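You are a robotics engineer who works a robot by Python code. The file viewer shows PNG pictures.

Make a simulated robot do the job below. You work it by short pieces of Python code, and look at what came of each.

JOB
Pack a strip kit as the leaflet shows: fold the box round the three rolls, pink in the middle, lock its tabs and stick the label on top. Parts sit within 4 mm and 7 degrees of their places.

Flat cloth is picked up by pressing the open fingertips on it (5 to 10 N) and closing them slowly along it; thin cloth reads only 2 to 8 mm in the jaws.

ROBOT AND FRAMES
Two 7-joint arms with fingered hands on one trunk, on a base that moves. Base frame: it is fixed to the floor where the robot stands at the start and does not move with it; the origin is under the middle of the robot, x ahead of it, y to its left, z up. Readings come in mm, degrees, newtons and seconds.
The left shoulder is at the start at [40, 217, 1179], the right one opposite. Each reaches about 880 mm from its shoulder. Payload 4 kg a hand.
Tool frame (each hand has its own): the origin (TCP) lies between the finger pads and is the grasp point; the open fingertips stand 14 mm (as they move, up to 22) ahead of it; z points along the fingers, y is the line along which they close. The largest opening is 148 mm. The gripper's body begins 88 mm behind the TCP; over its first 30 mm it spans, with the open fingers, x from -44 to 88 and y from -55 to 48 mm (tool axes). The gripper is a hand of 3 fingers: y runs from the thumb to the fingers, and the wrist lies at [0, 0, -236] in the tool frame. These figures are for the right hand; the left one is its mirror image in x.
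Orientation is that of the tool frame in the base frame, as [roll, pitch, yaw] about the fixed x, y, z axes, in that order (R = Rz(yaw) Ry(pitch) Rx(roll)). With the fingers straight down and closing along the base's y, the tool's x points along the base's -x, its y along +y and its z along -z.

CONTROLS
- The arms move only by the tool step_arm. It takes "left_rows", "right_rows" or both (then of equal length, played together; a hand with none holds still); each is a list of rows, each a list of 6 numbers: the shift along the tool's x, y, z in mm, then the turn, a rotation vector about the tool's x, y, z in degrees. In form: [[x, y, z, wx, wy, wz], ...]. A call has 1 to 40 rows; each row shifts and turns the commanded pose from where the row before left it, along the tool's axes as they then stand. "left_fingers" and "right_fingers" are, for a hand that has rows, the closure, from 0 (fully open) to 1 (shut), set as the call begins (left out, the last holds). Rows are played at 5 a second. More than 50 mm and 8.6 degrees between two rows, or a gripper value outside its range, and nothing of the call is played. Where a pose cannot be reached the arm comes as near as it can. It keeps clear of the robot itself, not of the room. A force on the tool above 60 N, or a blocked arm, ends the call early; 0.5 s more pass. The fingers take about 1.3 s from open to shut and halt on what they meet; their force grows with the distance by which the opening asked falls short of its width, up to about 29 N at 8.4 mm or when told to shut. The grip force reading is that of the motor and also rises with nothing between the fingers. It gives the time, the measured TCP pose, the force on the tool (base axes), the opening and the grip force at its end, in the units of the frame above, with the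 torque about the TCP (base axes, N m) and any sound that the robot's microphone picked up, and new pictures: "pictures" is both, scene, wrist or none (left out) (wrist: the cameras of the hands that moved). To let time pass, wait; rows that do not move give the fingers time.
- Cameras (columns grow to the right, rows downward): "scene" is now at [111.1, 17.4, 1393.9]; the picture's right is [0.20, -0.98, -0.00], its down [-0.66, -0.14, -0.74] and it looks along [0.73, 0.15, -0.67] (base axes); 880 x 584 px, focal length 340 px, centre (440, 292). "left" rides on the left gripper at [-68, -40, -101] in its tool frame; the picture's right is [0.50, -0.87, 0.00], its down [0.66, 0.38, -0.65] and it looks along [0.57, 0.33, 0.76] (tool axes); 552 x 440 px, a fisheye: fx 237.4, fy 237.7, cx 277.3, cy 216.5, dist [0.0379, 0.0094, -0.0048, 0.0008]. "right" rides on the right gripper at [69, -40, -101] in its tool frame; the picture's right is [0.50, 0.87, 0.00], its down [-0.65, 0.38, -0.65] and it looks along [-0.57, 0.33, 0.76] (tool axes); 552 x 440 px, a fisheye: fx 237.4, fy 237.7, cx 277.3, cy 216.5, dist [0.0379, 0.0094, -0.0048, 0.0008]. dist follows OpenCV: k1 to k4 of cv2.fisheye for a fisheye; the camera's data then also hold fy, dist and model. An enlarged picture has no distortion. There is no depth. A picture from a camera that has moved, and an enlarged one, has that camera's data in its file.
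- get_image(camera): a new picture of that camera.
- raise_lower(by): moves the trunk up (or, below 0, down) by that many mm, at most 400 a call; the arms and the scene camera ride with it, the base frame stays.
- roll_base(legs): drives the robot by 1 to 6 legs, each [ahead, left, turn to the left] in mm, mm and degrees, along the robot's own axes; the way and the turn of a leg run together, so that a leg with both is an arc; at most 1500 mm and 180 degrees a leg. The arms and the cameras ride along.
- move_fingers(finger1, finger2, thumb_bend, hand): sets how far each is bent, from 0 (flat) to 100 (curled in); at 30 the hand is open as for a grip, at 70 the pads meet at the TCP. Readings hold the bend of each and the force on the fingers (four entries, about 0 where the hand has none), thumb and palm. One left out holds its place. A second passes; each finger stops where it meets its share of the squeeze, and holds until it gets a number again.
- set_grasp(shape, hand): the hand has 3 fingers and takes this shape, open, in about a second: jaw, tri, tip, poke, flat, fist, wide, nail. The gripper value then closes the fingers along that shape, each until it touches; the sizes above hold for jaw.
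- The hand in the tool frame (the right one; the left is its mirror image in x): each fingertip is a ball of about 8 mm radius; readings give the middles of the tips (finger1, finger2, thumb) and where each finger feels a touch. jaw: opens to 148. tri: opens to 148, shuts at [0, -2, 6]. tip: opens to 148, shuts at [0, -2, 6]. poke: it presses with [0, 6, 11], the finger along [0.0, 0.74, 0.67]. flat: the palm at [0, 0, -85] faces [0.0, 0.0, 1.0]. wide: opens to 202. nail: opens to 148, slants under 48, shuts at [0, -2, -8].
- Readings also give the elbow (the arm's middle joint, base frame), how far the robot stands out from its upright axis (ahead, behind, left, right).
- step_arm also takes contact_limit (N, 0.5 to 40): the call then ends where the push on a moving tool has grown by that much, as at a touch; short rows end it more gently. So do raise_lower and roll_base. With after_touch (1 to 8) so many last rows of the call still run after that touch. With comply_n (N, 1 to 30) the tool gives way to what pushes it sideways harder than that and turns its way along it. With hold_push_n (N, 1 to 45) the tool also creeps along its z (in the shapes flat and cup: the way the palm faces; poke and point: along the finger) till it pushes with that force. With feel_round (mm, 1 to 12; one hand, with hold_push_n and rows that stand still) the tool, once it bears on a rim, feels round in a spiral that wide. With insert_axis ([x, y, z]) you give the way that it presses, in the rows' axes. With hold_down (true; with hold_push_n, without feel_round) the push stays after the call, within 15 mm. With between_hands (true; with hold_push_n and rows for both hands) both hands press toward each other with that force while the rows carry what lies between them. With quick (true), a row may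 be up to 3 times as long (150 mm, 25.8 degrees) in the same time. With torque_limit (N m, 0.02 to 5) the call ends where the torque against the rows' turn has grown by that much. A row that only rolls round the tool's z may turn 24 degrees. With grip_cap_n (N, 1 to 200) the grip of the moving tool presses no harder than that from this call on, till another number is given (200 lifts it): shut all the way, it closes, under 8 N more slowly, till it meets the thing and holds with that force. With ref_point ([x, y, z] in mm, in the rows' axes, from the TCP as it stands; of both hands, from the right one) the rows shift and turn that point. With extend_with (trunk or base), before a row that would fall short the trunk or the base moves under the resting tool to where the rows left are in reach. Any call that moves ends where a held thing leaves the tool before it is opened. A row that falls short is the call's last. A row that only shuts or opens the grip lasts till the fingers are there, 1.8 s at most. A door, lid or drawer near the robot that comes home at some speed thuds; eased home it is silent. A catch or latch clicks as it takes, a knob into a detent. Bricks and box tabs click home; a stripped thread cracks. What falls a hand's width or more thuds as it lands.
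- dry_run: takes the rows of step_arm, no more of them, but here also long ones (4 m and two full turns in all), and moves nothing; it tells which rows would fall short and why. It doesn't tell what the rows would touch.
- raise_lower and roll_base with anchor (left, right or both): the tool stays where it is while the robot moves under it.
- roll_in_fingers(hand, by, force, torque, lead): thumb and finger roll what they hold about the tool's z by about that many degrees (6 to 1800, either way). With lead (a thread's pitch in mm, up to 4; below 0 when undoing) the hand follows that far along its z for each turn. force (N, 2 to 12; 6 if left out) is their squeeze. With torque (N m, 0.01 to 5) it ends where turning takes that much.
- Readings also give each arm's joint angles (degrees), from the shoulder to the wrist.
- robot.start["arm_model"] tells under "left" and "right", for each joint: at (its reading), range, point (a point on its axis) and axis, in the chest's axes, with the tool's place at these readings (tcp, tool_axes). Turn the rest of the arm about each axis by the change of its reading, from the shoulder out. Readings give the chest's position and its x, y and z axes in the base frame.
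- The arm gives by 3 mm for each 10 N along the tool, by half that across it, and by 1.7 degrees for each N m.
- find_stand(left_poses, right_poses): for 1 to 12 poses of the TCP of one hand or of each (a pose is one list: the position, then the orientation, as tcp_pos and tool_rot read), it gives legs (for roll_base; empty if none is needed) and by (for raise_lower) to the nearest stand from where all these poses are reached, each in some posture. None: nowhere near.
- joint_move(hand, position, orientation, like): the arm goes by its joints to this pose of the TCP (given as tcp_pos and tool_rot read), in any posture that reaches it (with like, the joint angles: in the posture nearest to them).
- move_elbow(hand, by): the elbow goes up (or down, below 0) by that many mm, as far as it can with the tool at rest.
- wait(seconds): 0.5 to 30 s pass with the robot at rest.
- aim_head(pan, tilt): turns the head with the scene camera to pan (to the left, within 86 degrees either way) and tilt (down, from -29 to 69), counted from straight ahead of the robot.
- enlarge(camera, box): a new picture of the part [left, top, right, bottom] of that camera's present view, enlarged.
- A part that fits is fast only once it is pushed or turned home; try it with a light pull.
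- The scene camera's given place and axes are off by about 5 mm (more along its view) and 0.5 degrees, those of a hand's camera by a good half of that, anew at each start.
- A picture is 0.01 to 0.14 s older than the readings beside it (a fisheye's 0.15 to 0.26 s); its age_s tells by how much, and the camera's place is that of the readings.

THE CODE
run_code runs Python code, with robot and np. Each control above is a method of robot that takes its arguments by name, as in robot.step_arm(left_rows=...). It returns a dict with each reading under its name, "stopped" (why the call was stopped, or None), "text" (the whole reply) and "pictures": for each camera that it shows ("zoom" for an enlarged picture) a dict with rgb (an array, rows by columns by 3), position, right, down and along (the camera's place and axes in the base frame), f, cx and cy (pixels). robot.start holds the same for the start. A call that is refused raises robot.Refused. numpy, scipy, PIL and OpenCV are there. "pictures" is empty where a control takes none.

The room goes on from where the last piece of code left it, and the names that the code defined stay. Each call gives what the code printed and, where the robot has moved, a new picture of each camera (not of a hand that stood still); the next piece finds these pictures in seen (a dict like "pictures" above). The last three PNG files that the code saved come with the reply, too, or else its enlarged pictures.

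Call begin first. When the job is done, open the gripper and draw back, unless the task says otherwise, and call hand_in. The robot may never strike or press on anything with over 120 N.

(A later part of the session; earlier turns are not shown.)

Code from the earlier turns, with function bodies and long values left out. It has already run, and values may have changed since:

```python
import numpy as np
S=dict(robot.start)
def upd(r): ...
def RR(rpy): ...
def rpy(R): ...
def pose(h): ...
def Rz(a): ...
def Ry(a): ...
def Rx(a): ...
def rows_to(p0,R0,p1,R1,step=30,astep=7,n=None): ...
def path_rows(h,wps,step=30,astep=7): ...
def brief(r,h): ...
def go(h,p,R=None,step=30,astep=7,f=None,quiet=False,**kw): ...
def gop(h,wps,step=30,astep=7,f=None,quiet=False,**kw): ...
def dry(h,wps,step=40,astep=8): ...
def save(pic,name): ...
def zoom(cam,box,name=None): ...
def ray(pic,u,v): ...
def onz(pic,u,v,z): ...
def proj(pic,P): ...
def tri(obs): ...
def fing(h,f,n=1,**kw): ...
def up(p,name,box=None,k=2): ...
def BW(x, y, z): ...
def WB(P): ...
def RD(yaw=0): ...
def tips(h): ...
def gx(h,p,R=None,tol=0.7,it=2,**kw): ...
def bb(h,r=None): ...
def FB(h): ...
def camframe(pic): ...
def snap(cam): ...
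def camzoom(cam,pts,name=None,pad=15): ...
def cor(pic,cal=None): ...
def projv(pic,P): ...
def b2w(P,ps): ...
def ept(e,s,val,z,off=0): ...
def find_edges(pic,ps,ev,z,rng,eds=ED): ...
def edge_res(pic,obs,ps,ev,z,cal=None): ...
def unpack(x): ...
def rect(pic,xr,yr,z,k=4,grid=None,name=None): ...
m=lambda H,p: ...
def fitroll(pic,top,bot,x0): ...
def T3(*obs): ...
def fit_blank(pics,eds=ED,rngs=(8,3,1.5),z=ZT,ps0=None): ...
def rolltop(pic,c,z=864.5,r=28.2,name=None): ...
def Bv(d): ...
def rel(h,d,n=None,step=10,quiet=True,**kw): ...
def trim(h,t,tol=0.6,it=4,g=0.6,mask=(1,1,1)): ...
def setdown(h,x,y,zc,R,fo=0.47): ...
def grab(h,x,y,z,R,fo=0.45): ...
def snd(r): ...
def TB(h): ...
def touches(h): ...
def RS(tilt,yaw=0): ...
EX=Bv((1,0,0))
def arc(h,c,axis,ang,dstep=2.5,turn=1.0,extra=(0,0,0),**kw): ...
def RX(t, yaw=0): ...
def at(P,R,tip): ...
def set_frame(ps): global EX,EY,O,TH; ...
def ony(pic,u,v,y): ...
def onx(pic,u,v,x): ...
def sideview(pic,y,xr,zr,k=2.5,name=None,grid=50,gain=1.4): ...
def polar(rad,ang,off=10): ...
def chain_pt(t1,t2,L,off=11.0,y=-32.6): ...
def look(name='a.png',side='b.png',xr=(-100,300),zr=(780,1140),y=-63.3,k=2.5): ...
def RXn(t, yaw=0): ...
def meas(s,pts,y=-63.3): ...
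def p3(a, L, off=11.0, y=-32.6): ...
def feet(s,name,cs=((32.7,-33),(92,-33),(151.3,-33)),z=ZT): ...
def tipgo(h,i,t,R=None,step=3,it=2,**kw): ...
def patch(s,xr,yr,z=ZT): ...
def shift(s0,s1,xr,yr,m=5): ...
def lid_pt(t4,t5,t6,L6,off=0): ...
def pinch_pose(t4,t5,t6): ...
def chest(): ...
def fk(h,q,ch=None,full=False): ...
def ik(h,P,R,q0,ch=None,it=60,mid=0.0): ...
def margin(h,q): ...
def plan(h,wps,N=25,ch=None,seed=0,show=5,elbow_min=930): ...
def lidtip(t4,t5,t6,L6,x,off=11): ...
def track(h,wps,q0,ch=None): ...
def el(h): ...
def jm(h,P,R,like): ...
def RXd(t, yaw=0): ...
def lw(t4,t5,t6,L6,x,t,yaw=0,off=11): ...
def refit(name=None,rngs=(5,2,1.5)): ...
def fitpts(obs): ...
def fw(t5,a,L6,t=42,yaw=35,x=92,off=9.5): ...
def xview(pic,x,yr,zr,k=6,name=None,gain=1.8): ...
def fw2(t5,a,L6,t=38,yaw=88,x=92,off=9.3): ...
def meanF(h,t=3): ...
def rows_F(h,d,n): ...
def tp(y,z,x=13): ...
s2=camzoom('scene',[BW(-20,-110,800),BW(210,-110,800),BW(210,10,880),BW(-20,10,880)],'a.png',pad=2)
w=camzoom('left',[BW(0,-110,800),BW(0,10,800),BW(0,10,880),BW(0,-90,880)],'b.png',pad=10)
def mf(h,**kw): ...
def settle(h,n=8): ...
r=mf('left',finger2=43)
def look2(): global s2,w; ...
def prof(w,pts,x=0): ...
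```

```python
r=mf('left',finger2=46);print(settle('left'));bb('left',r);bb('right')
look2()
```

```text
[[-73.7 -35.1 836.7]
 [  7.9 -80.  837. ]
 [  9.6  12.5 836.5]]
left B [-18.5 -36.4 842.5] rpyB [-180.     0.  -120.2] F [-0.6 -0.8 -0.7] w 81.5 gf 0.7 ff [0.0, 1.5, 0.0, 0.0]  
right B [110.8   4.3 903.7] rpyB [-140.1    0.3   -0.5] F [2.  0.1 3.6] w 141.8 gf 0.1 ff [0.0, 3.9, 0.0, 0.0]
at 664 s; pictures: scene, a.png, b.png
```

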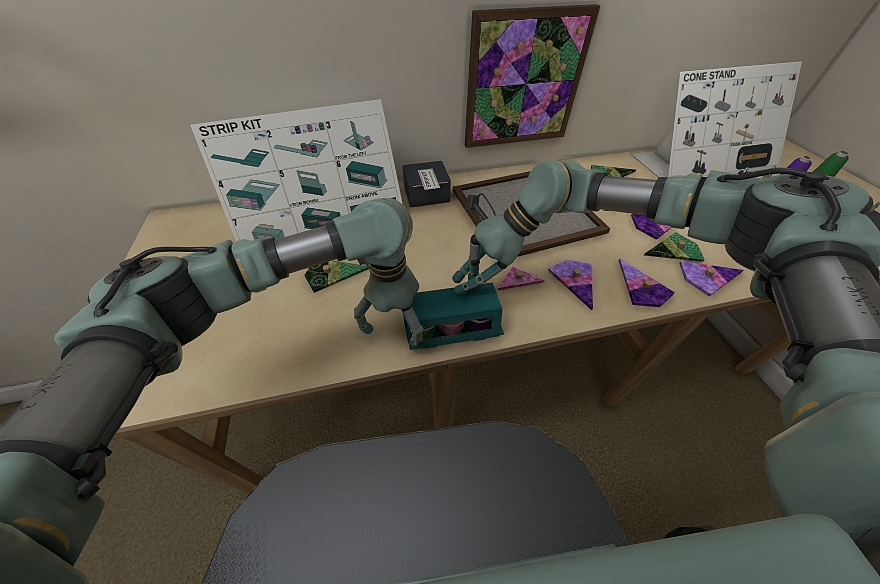

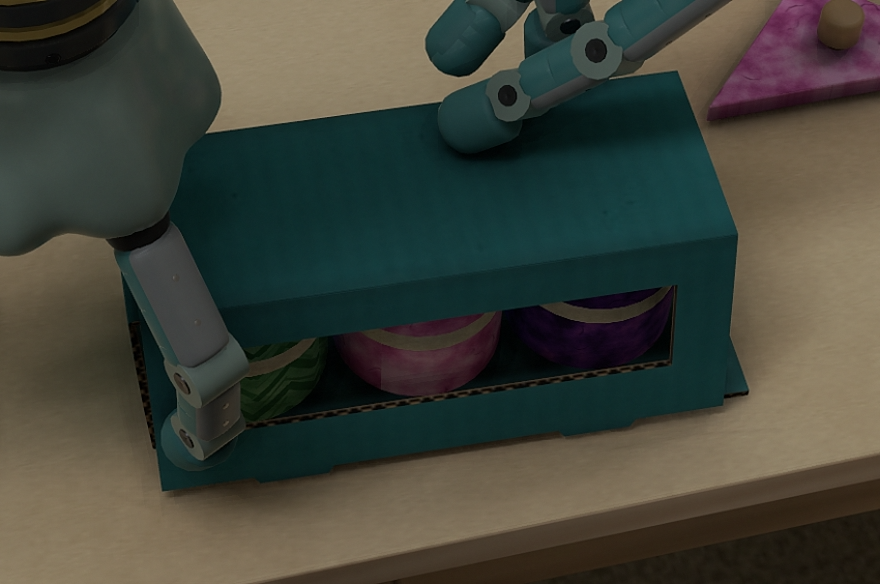

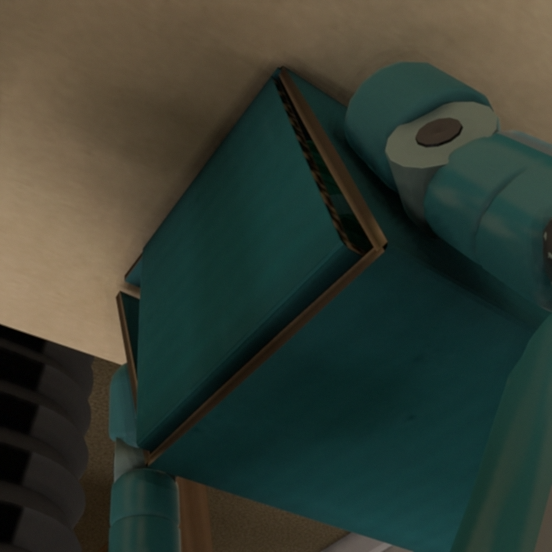

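```python
prof(w,{'H5':(385,246),'H6':(148,462),'end':(119,293),'baseback':(281,69),'basefront':(125,279)},-1.5)
z=camzoom('left',[BW(0,-90,798),BW(0,-60,798),BW(0,-60,820),BW(0,-90,820)],'b.png',pad=3)
z2=camzoom('scene',[BW(140,-90,798),BW(205,-90,798),BW(205,-60,820),BW(140,-60,820)],'a.png',pad=2)
print(S['left_touch'],S['right_touch'])
```

```text
H5 [ -1.5   9.1 878. ]
H6 [ -1.5 -61.1 876.1]
end [ -1.5 -78.8 804.3]
baseback [ -1.5   6.5 804.3]
basefront [ -1.5 -74.7 801.3]
[None, [42.1, 18.2, 6.7], [3.5, -49.6, 5.9]] [None, [-18.0, 14.2, 23.8], None]
at 664 s; pictures: b.png, a.png
```

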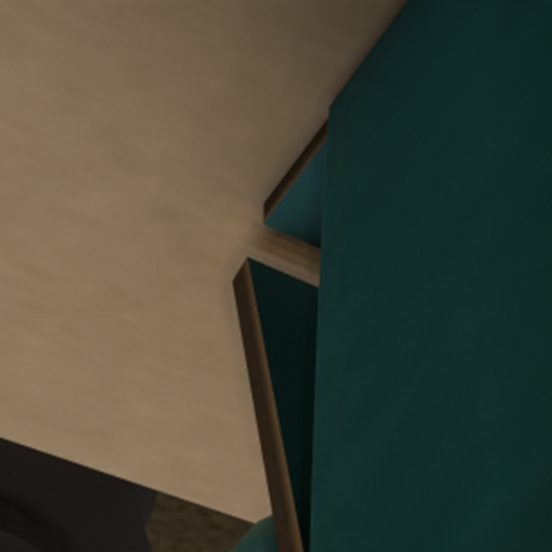

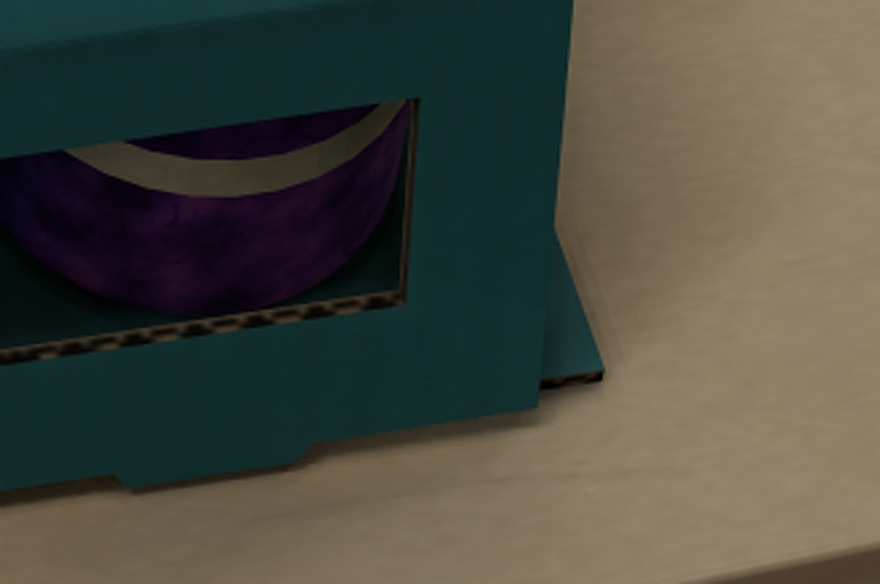

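```python
def hd(N,n=6):
    r=upd(robot.step_arm(right_rows=[[0]*6]*n,hold_push_n=N,hold_down=True,insert_axis=[float(v) for v in pose('right')[1].T@[0,0,-1]]));bb('right',r);return r
hd(2)
r=arc('left',(9.6,12.5,837),EX,-2.2,dstep=0.5)
print(TB('left'));bb('right')
look2()
z=camzoom('left',[BW(0,-90,798),BW(0,-60,798),BW(0,-60,820),BW(0,-90,820)],'c.png',pad=3)
```

```text
right B [110.9   5.8 903.3] rpyB [-140.1    0.3   -0.5] F [ 0.1 -0.1  0.7] w 141.8 gf 0.1 ff [0.1, 0.3, 0.0, 0.1]  
left B [-19.8 -36.4 844.2] rpyB [ 178.1   -1.  -120.3] F [ 0.6  0.5 -0.3] w 81.6 gf 1.3 ff [0.1, 1.2, 0.1, 0.1]  
[[-75.  -35.2 838.4]
 [  7.9 -79.9 840.3]
 [  9.   12.4 836.4]]
right B [111.4   4.  902. ] rpyB [-139.9    0.2   -0.5] F [0.2 0.6 1.1] w 141.8 gf 0.2 ff [0.0, 1.5, 0.0, 0.0]
at 668 s; pictures: scene, a.png, b.png, c.png
```

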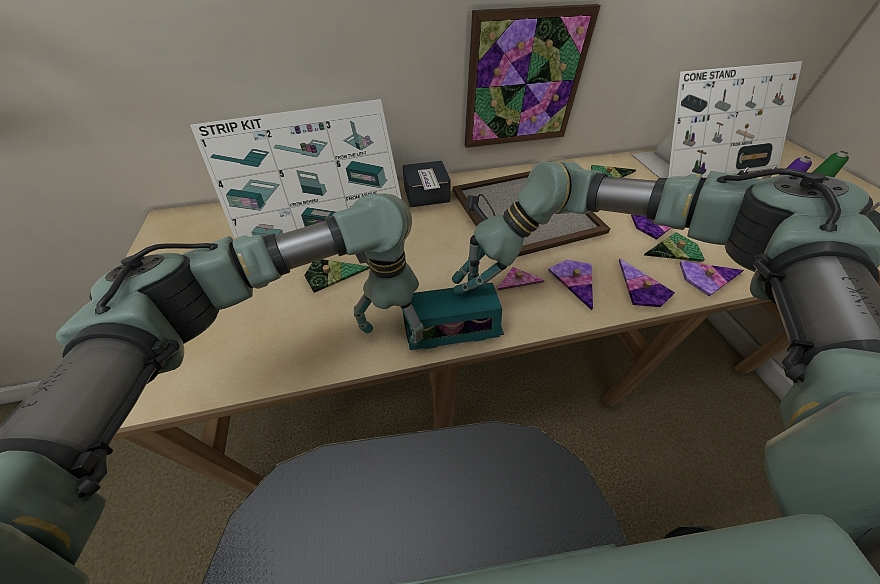

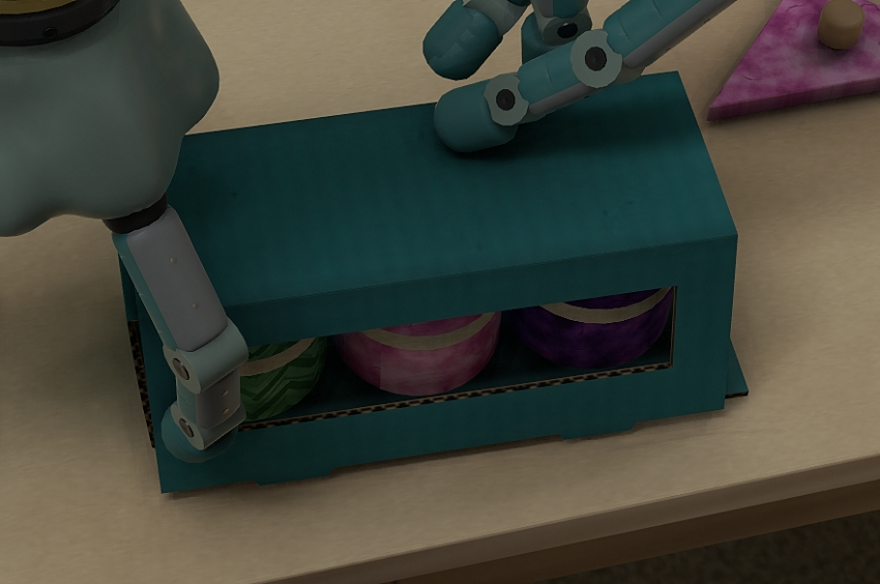

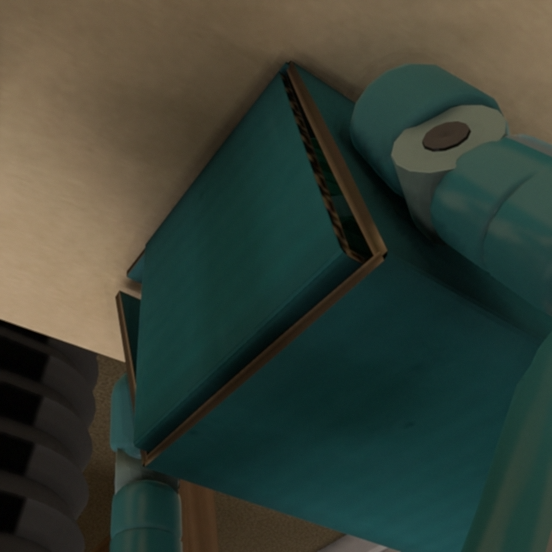

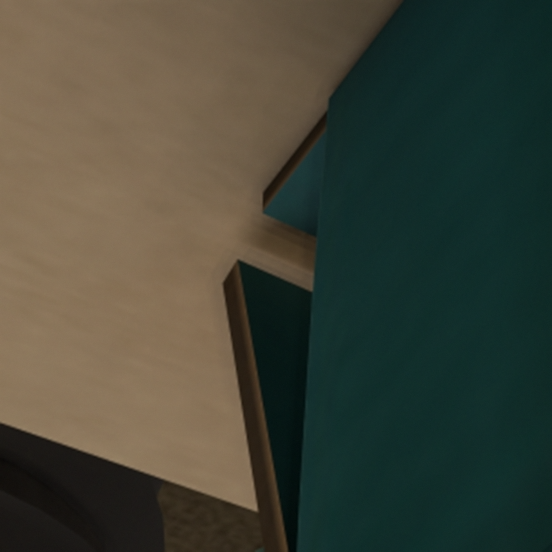

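```python
r=rel('right',(0,0,3.5),n=3);bb('right',r);bb('left')
print(TB('left'),S['left_touch'])
look2()
z=camzoom('left',[BW(0,-90,798),BW(0,-60,798),BW(0,-60,820),BW(0,-90,820)],'c.png',pad=3)
```

```text
right B [109.8   4.2 905.4] rpyB [-140.2    0.1   -0.5] F [-0.5 -0.9 -0.4] w 141.8 gf 0.0 ff [0.0, 0.0, 0.0, 0.0]  
left B [-19.7 -36.5 844.2] rpyB [ 178.1   -1.  -120.3] F [ 1.8 -0.1 -0.7] w 81.6 gf 1.1 ff [0.1, 1.2, 0.0, 0.0]  
[[-75.  -35.4 838.4]
 [  8.  -80.  840.3]
 [  9.1  12.3 836.4]] [None, [42.1, 18.1, 6.6], [3.1, -51.1, 5.3]]
at 669 s; pictures: scene, right, a.png, b.png, c.png
```

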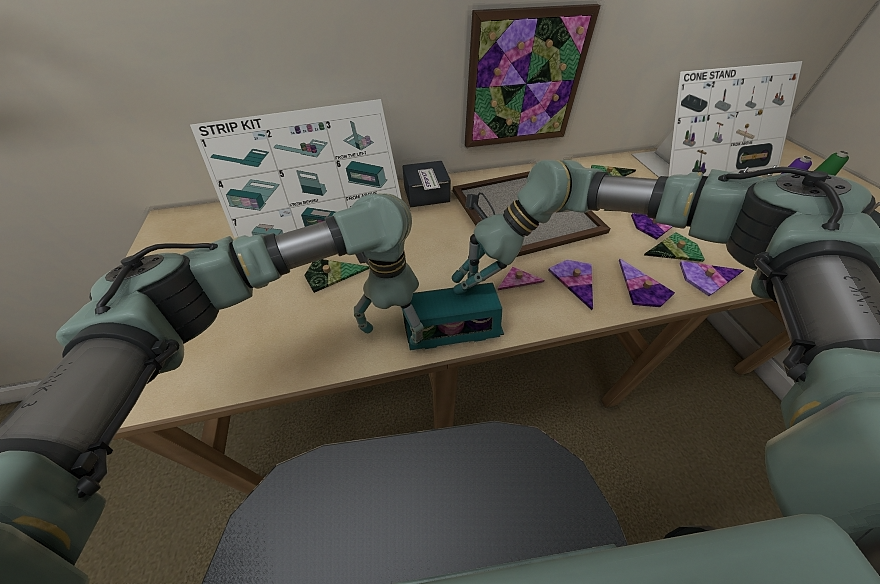

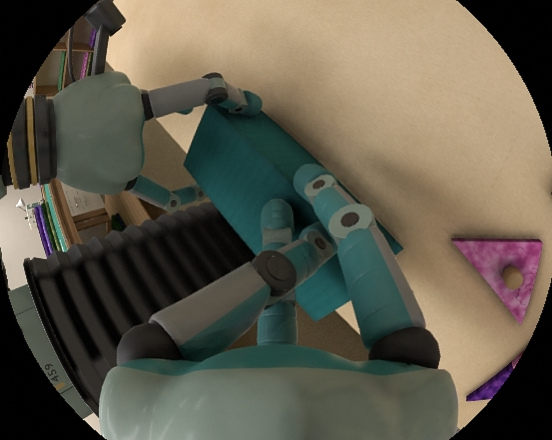

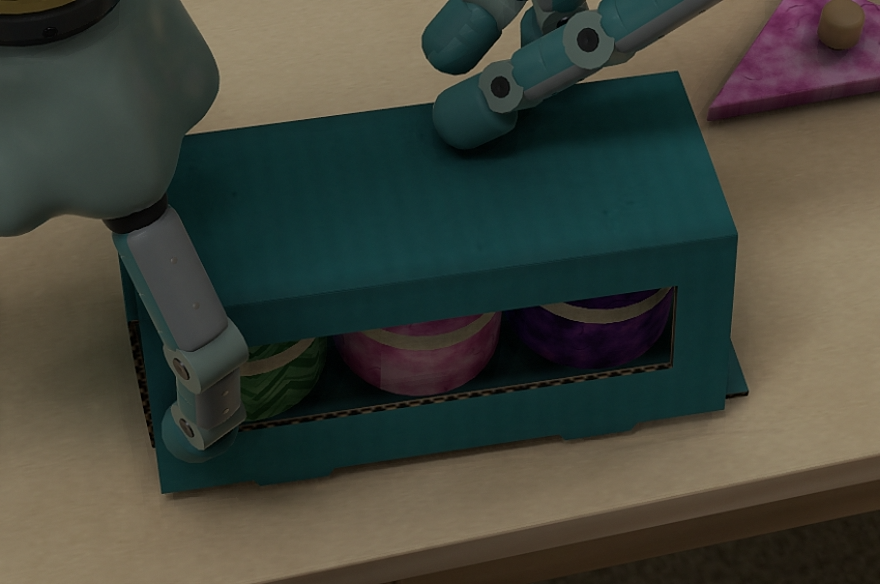

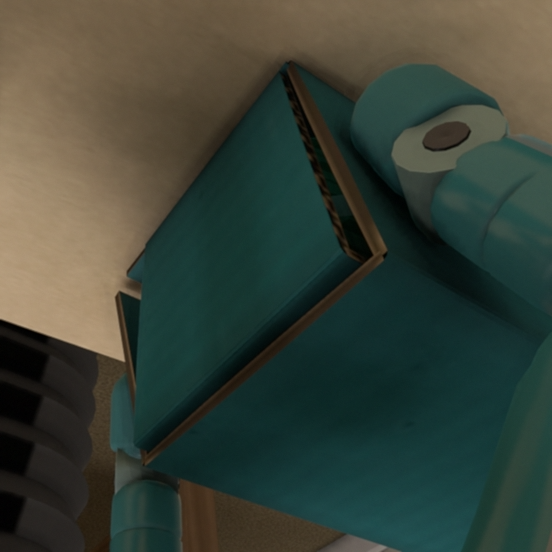

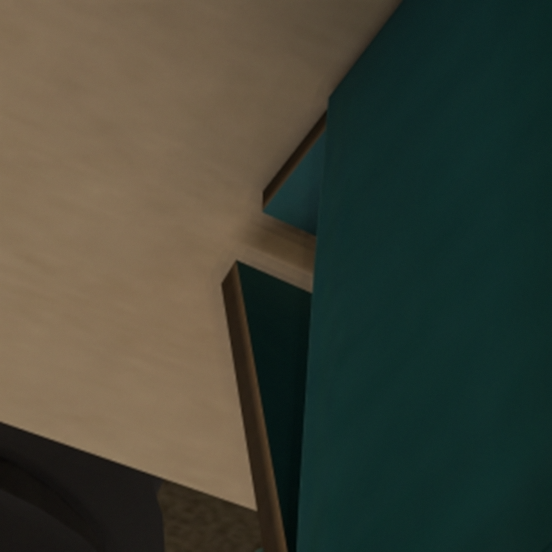

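```python
r=arc('left',(9.1,12.3,836.4),EX,-1.5,dstep=0.5)
print(TB('left'))
z=camzoom('left',[BW(0,-90,798),BW(0,-60,798),BW(0,-60,820),BW(0,-90,820)],'c.png',pad=3)
look2()
```

```text
left B [-20.5 -35.3 846.5] rpyB [ 176.9   -1.7 -120.2] F [0.4 1.  0. ] w 81.9 gf 1.6 ff [0.0, 1.2, 0.0, 0.0]  
[[-75.8 -34.4 840.7]
 [  7.5 -78.3 843.4]
 [  8.2  13.3 837.5]]
at 670 s; pictures: scene, c.png, a.png, b.png
```

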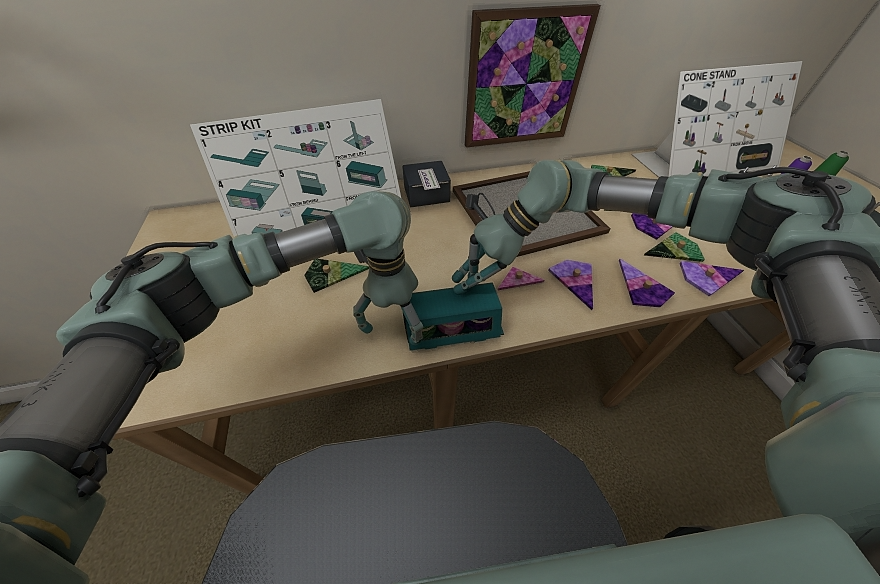

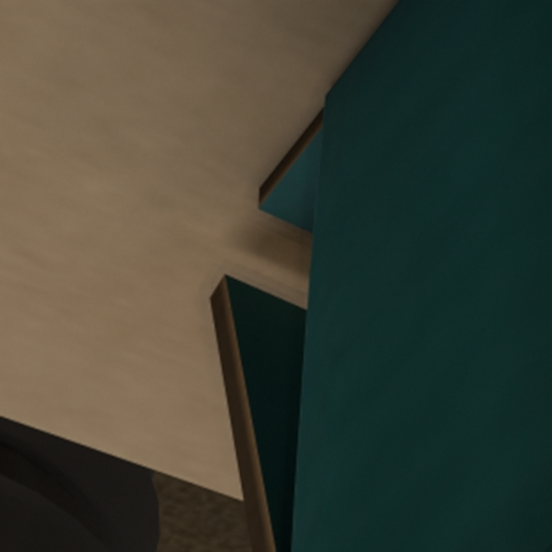

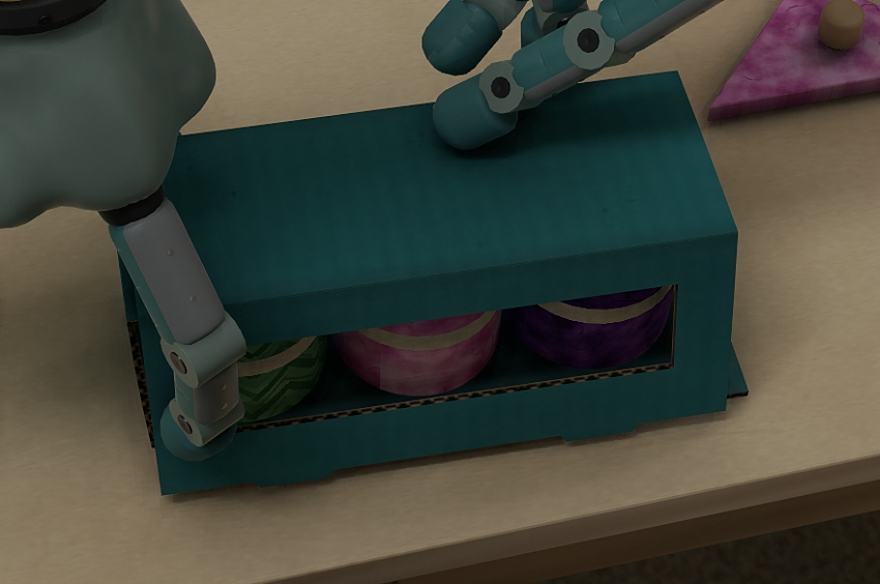

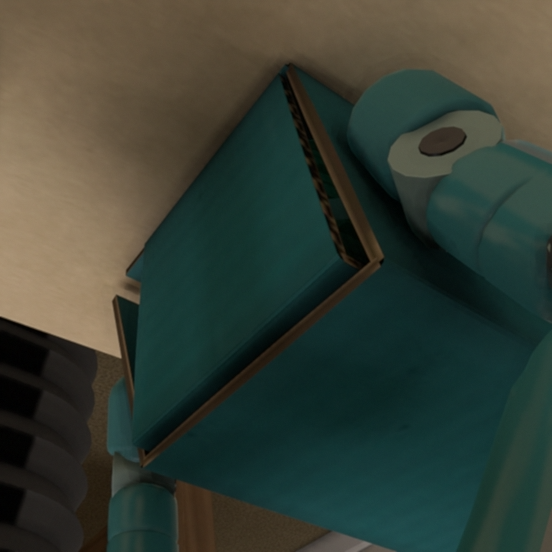

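```python
r=mf('left',finger2=48);print(settle('left'));bb('left',r)
z=camzoom('left',[BW(0,-90,798),BW(0,-60,798),BW(0,-60,820),BW(0,-90,820)],'c.png',pad=3)
look2()
```

```text
[[-75.8 -34.5 840.9]
 [  3.3 -78.  841. ]
 [  8.   12.2 836.2]]
left B [-20.6 -35.4 846.7] rpyB [ 176.9   -1.7 -120.2] F [-0.2  0.4  1.1] w 80.6 gf 2.1 ff [0.1, 1.7, 0.0, 0.0]
at 672 s; pictures: scene, c.png, a.png, b.png
```

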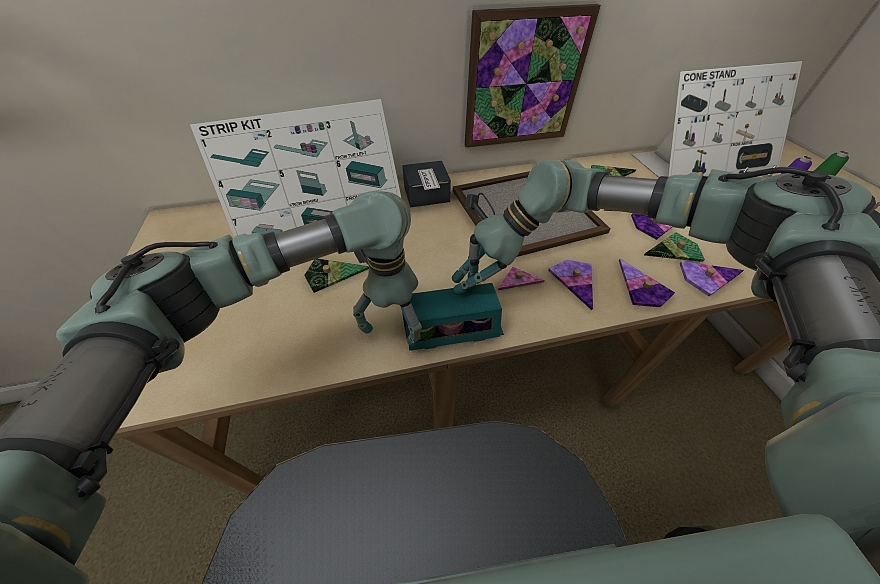

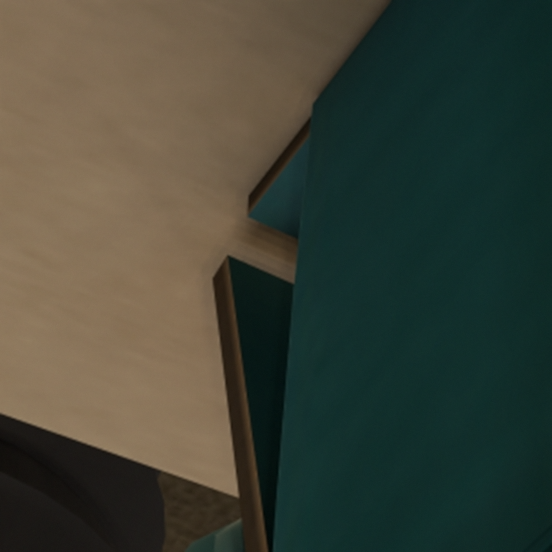

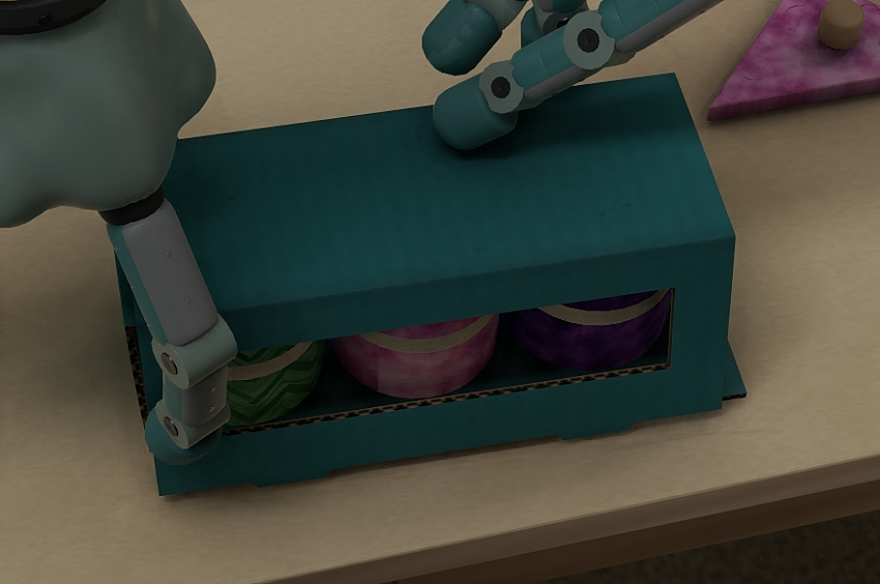

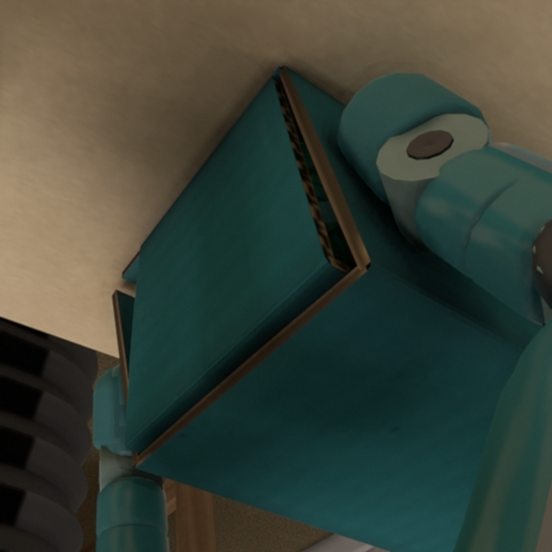

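```python
r=rel('right',(0,0,-2.5),n=2);hd(5,8)
t=TB('left')[2]
r=arc('left',t,np.array([0,0,1.]),5,dstep=0.5)
print(TB('left'));bb('right')
z=camzoom('left',[BW(0,-90,798),BW(0,-60,798),BW(0,-60,820),BW(0,-90,820)],'c.png',pad=3)
look2()
```

```text
right B [109.4   4.4 900.8] rpyB [-139.9    0.2   -0.5] F [-0.7 -0.9  6.6] w 141.8 gf 0.0 ff [0.1, 5.5, 0.1, 0.1]  
left B [-14.7 -38.6 846.5] rpyB [ 176.9   -2.  -115. ] F [ 0.6 -0.9  1. ] w 81.5 gf 1.0 ff [0.0, 1.3, 0.1, 0.0] STOP stopped in row 10 (left hand): the held thing left the tool; the commanded pose is now the measured one stopped in row 10 (left hand): the held thing left the tool; the commanded pose is now the measured one
[[-69.8 -42.7 840.5]
 [ 14.8 -80.1 843.6]
 [  9.7  12.3 837.4]]
right B [110.1   6.9 903.1] rpyB [-139.8    0.    -0.5] F [-1.9  0.9  5.5] w 141.8 gf 0.1 ff [0.1, 5.3, 0.1, 0.0]
at 678 s; pictures: scene, left, c.png, a.png, b.png
```

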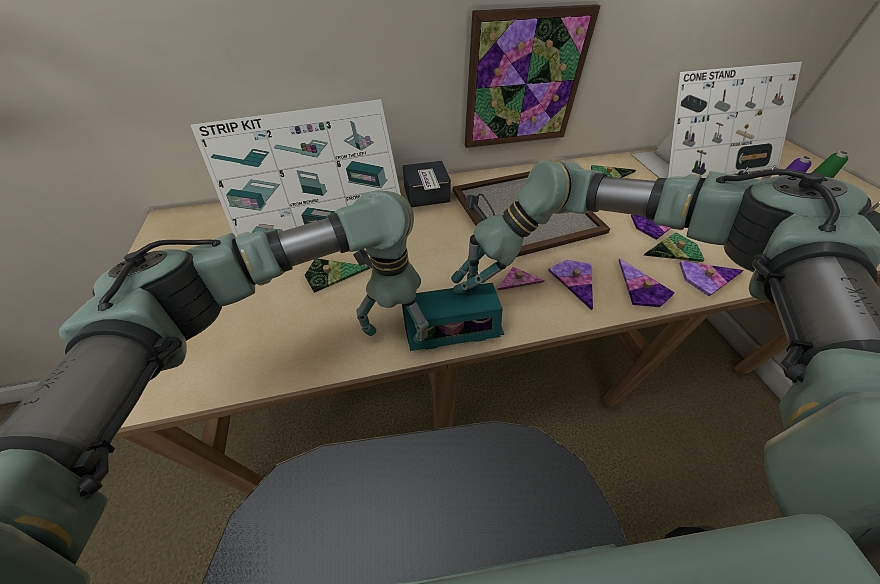

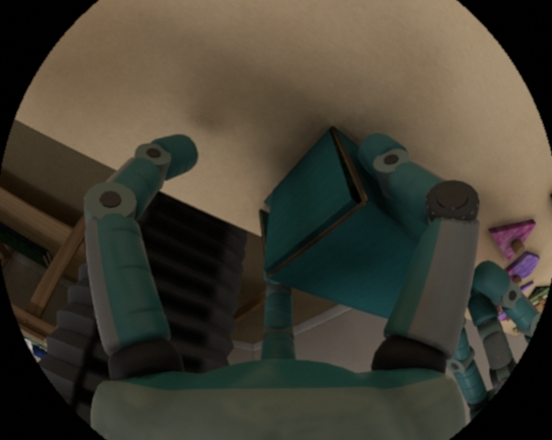

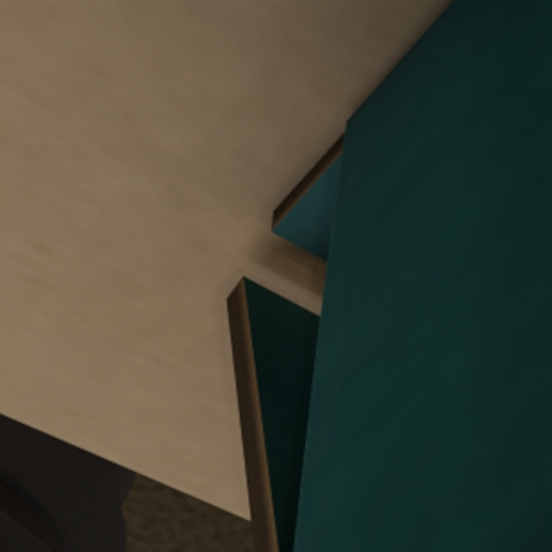

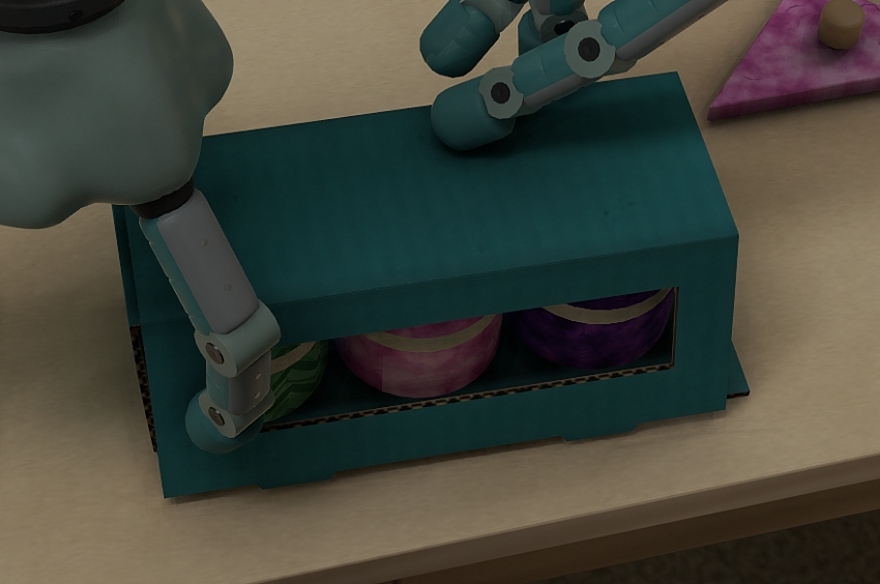

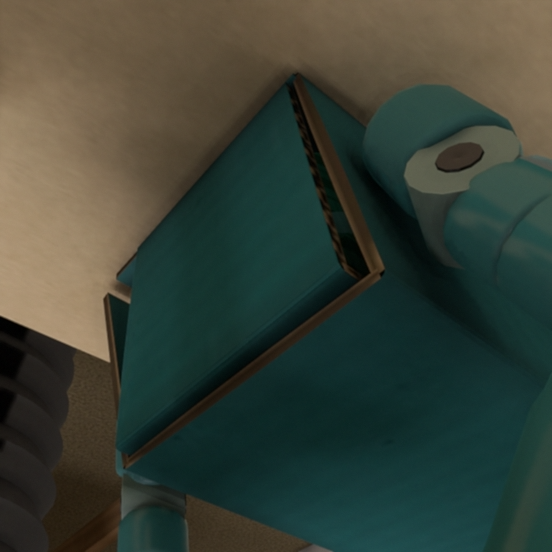

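```python
r=rel('right',(0,0,6),n=3);bb('right',r)
t=TB('left')[2]
r=arc('left',t,EX,-2.5,dstep=0.5)
print(TB('left'))
z=camzoom('left',[BW(0,-90,798),BW(0,-60,798),BW(0,-60,820),BW(0,-90,820)],'c.png',pad=3)
look2()
```

```text
right B [110.1   5.  906. ] rpyB [-139.8    0.1   -0.5] F [ 0.1 -0.   0.3] w 141.8 gf 0.2 ff [0.0, 0.1, 0.0, 0.1]  
left B [-13.8 -38.  849.6] rpyB [ 174.7   -2.8 -115. ] F [-0.5 -0.1  0. ] w 81.1 gf 1.7 ff [0.1, 1.4, 0.0, 0.0]  
[[-69.  -42.2 843.9]
 [ 15.7 -79.3 848. ]
 [ 10.3  12.1 838. ]]
at 681 s; pictures: scene, right, c.png, a.png, b.png
```

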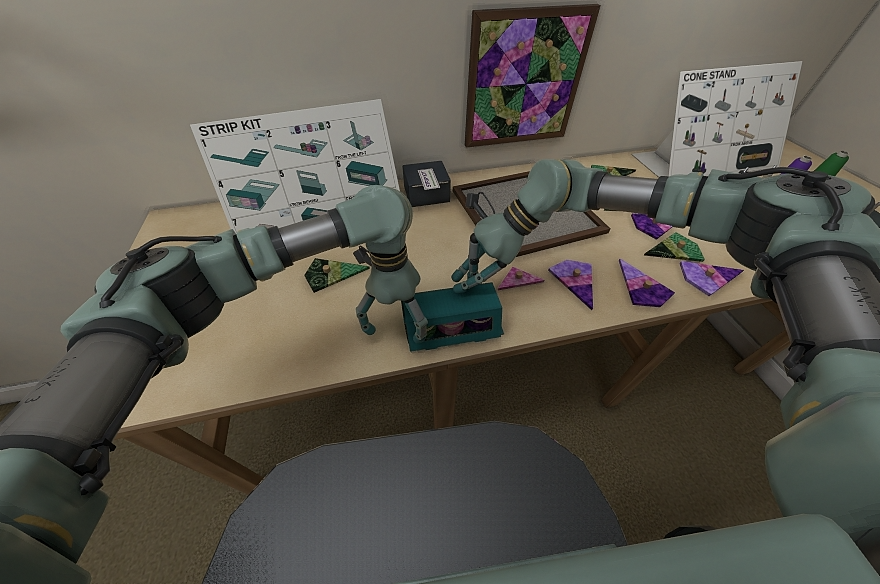

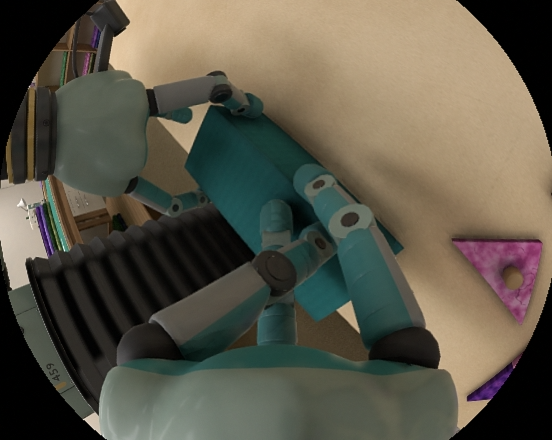

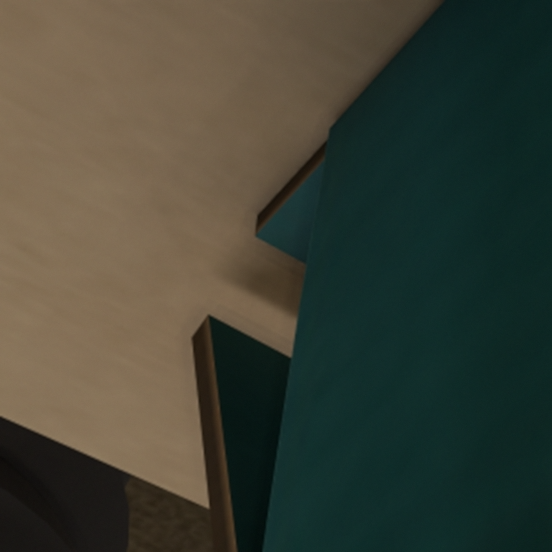

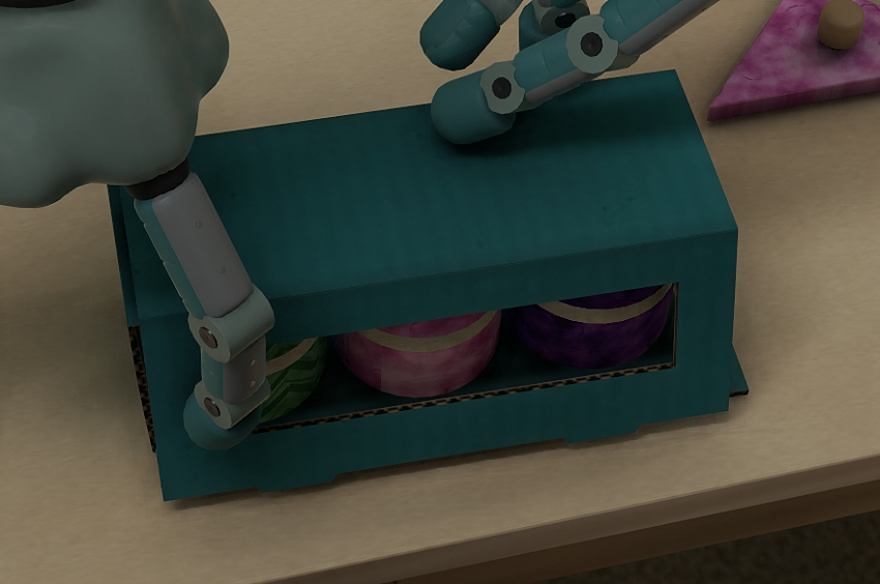

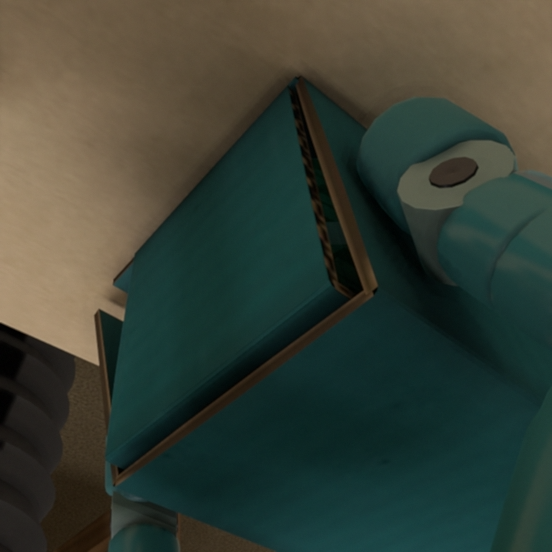

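```python
r=mf('left',finger2=50);print(snd(r));print(settle('left'));bb('left',r)
def look3():
    global z
    z=camzoom('left',[BW(0,-90,798),BW(0,-60,798),BW(0,-60,820),BW(0,-90,820)],'c.png',pad=3)
    look2()
look3()
```

```text
[[-69.  -42.1 844.2]
 [ 11.7 -76.2 847.8]
 [ 10.8  14.  838.7]]
left B [-13.9 -37.8 849.8] rpyB [ 174.7   -2.7 -114.9] F [0.8 0.4 0.5] w 82.7 gf 2.3 ff [0.0, 1.9, 0.1, 0.0]
at 683 s; pictures: scene, c.png, a.png, b.png
```

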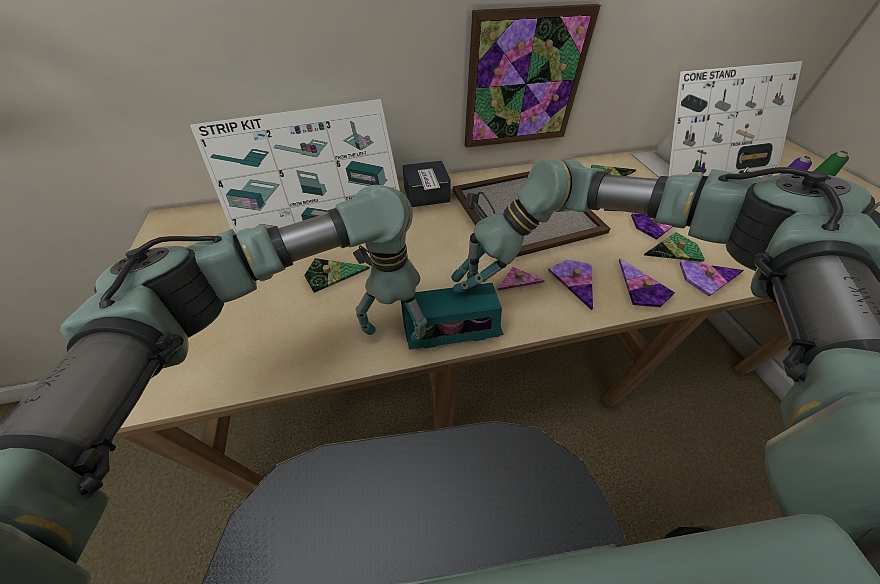

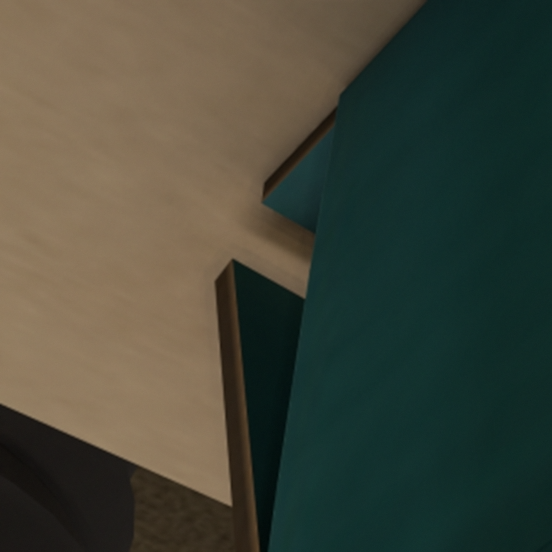

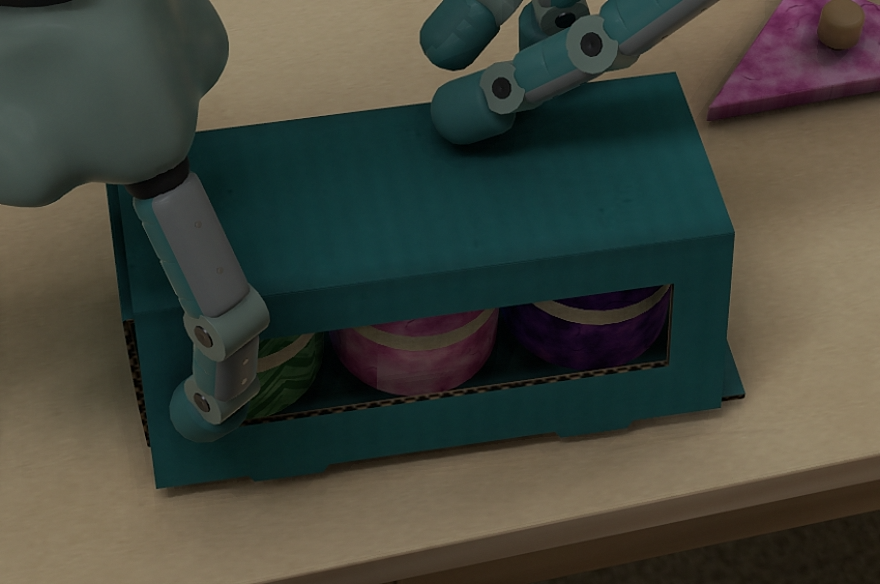

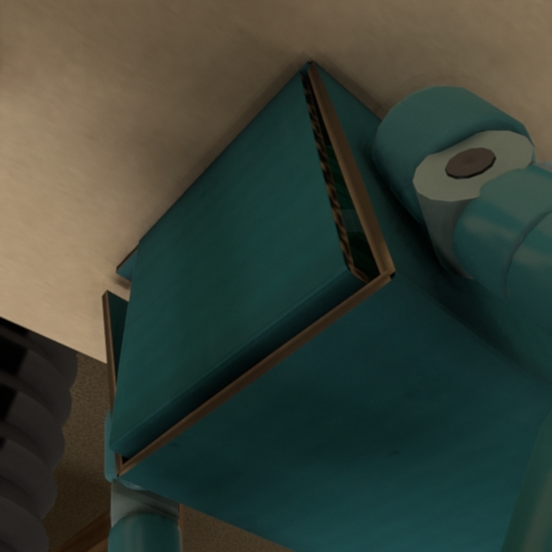

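```python
for x in (-1.5,-3):
    prof(z,{'basetop':(263,201),'basebot':(264,186),'endin':(233,260),'endout':(216,281)},x)
    prof(w,{'H5':(394,275),'H6':(120,476),'baseback':(311,62)},x)
print(S['left_bend'],S['left_touch'],S['left_finger forces'])
```

```text
basetop [ -1.5 -77.4 796.6]
basebot [ -1.5 -77.6 794.2]
endin [ -1.5 -82.  800.8]
endout [ -1.5 -85.1 801.1]
H5 [ -1.5  10.2 876.3]
H6 [ -1.5 -62.  876. ]
baseback [ -1.5   7.2 801.1]
basetop [ -3.  -74.3 800.4]
basebot [ -3.  -74.5 798. ]
endin [ -3.  -78.8 804.5]
endout [ -3.  -81.8 804.8]
H5 [ -3.  11. 878.]
H6 [ -3.  -59.3 877.7]
baseback [ -3.    8.1 804.7]
[45.0, 49.0, 44.0] [None, [37.3, 18.6, 6.8], [3.1, -51.7, 6.9]] [0.0, 1.9, 0.1, 0.0, 2.4, 0.0]
at 683 s; pictures: none, as the robot has not moved
```

```python
t=TB('left')[2]
r=arc('left',t,EX,-1.0,dstep=0.5)
r=mf('left',finger2=52,thumb_bend=45);print(snd(r));print(settle('left'));bb('left',r)
print(S['left_bend'],S['left_touch'],S['left_finger forces'])
look3()
```

```text
left B [-13.8 -37.3 850.6] rpyB [ 173.8   -3.5 -114.7] F [-0.6  0.5  1.7] w 82.4 gf 1.9 ff [0.1, 1.9, 0.1, 0.0]  

[[-68.5 -42.5 844.3]
 [ 12.5 -75.4 848.8]
 [  8.8   8.9 839.2]]
left B [-13.4 -38.2 850. ] rpyB [ 173.6   -3.5 -115. ] F [ 0.3 -0.1 -1.4] w 78.1 gf 3.7 ff [0.1, 3.8, 0.0, 0.0]  
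[45.0, 50.0, 46.0] [None, [36.1, 17.5, 5.1], [2.5, -47.2, 6.0]] [0.1, 3.8, 0.0, 0.0, 3.7, 0.0]
at 686 s; pictures: scene, left, c.png, a.png, b.png
```

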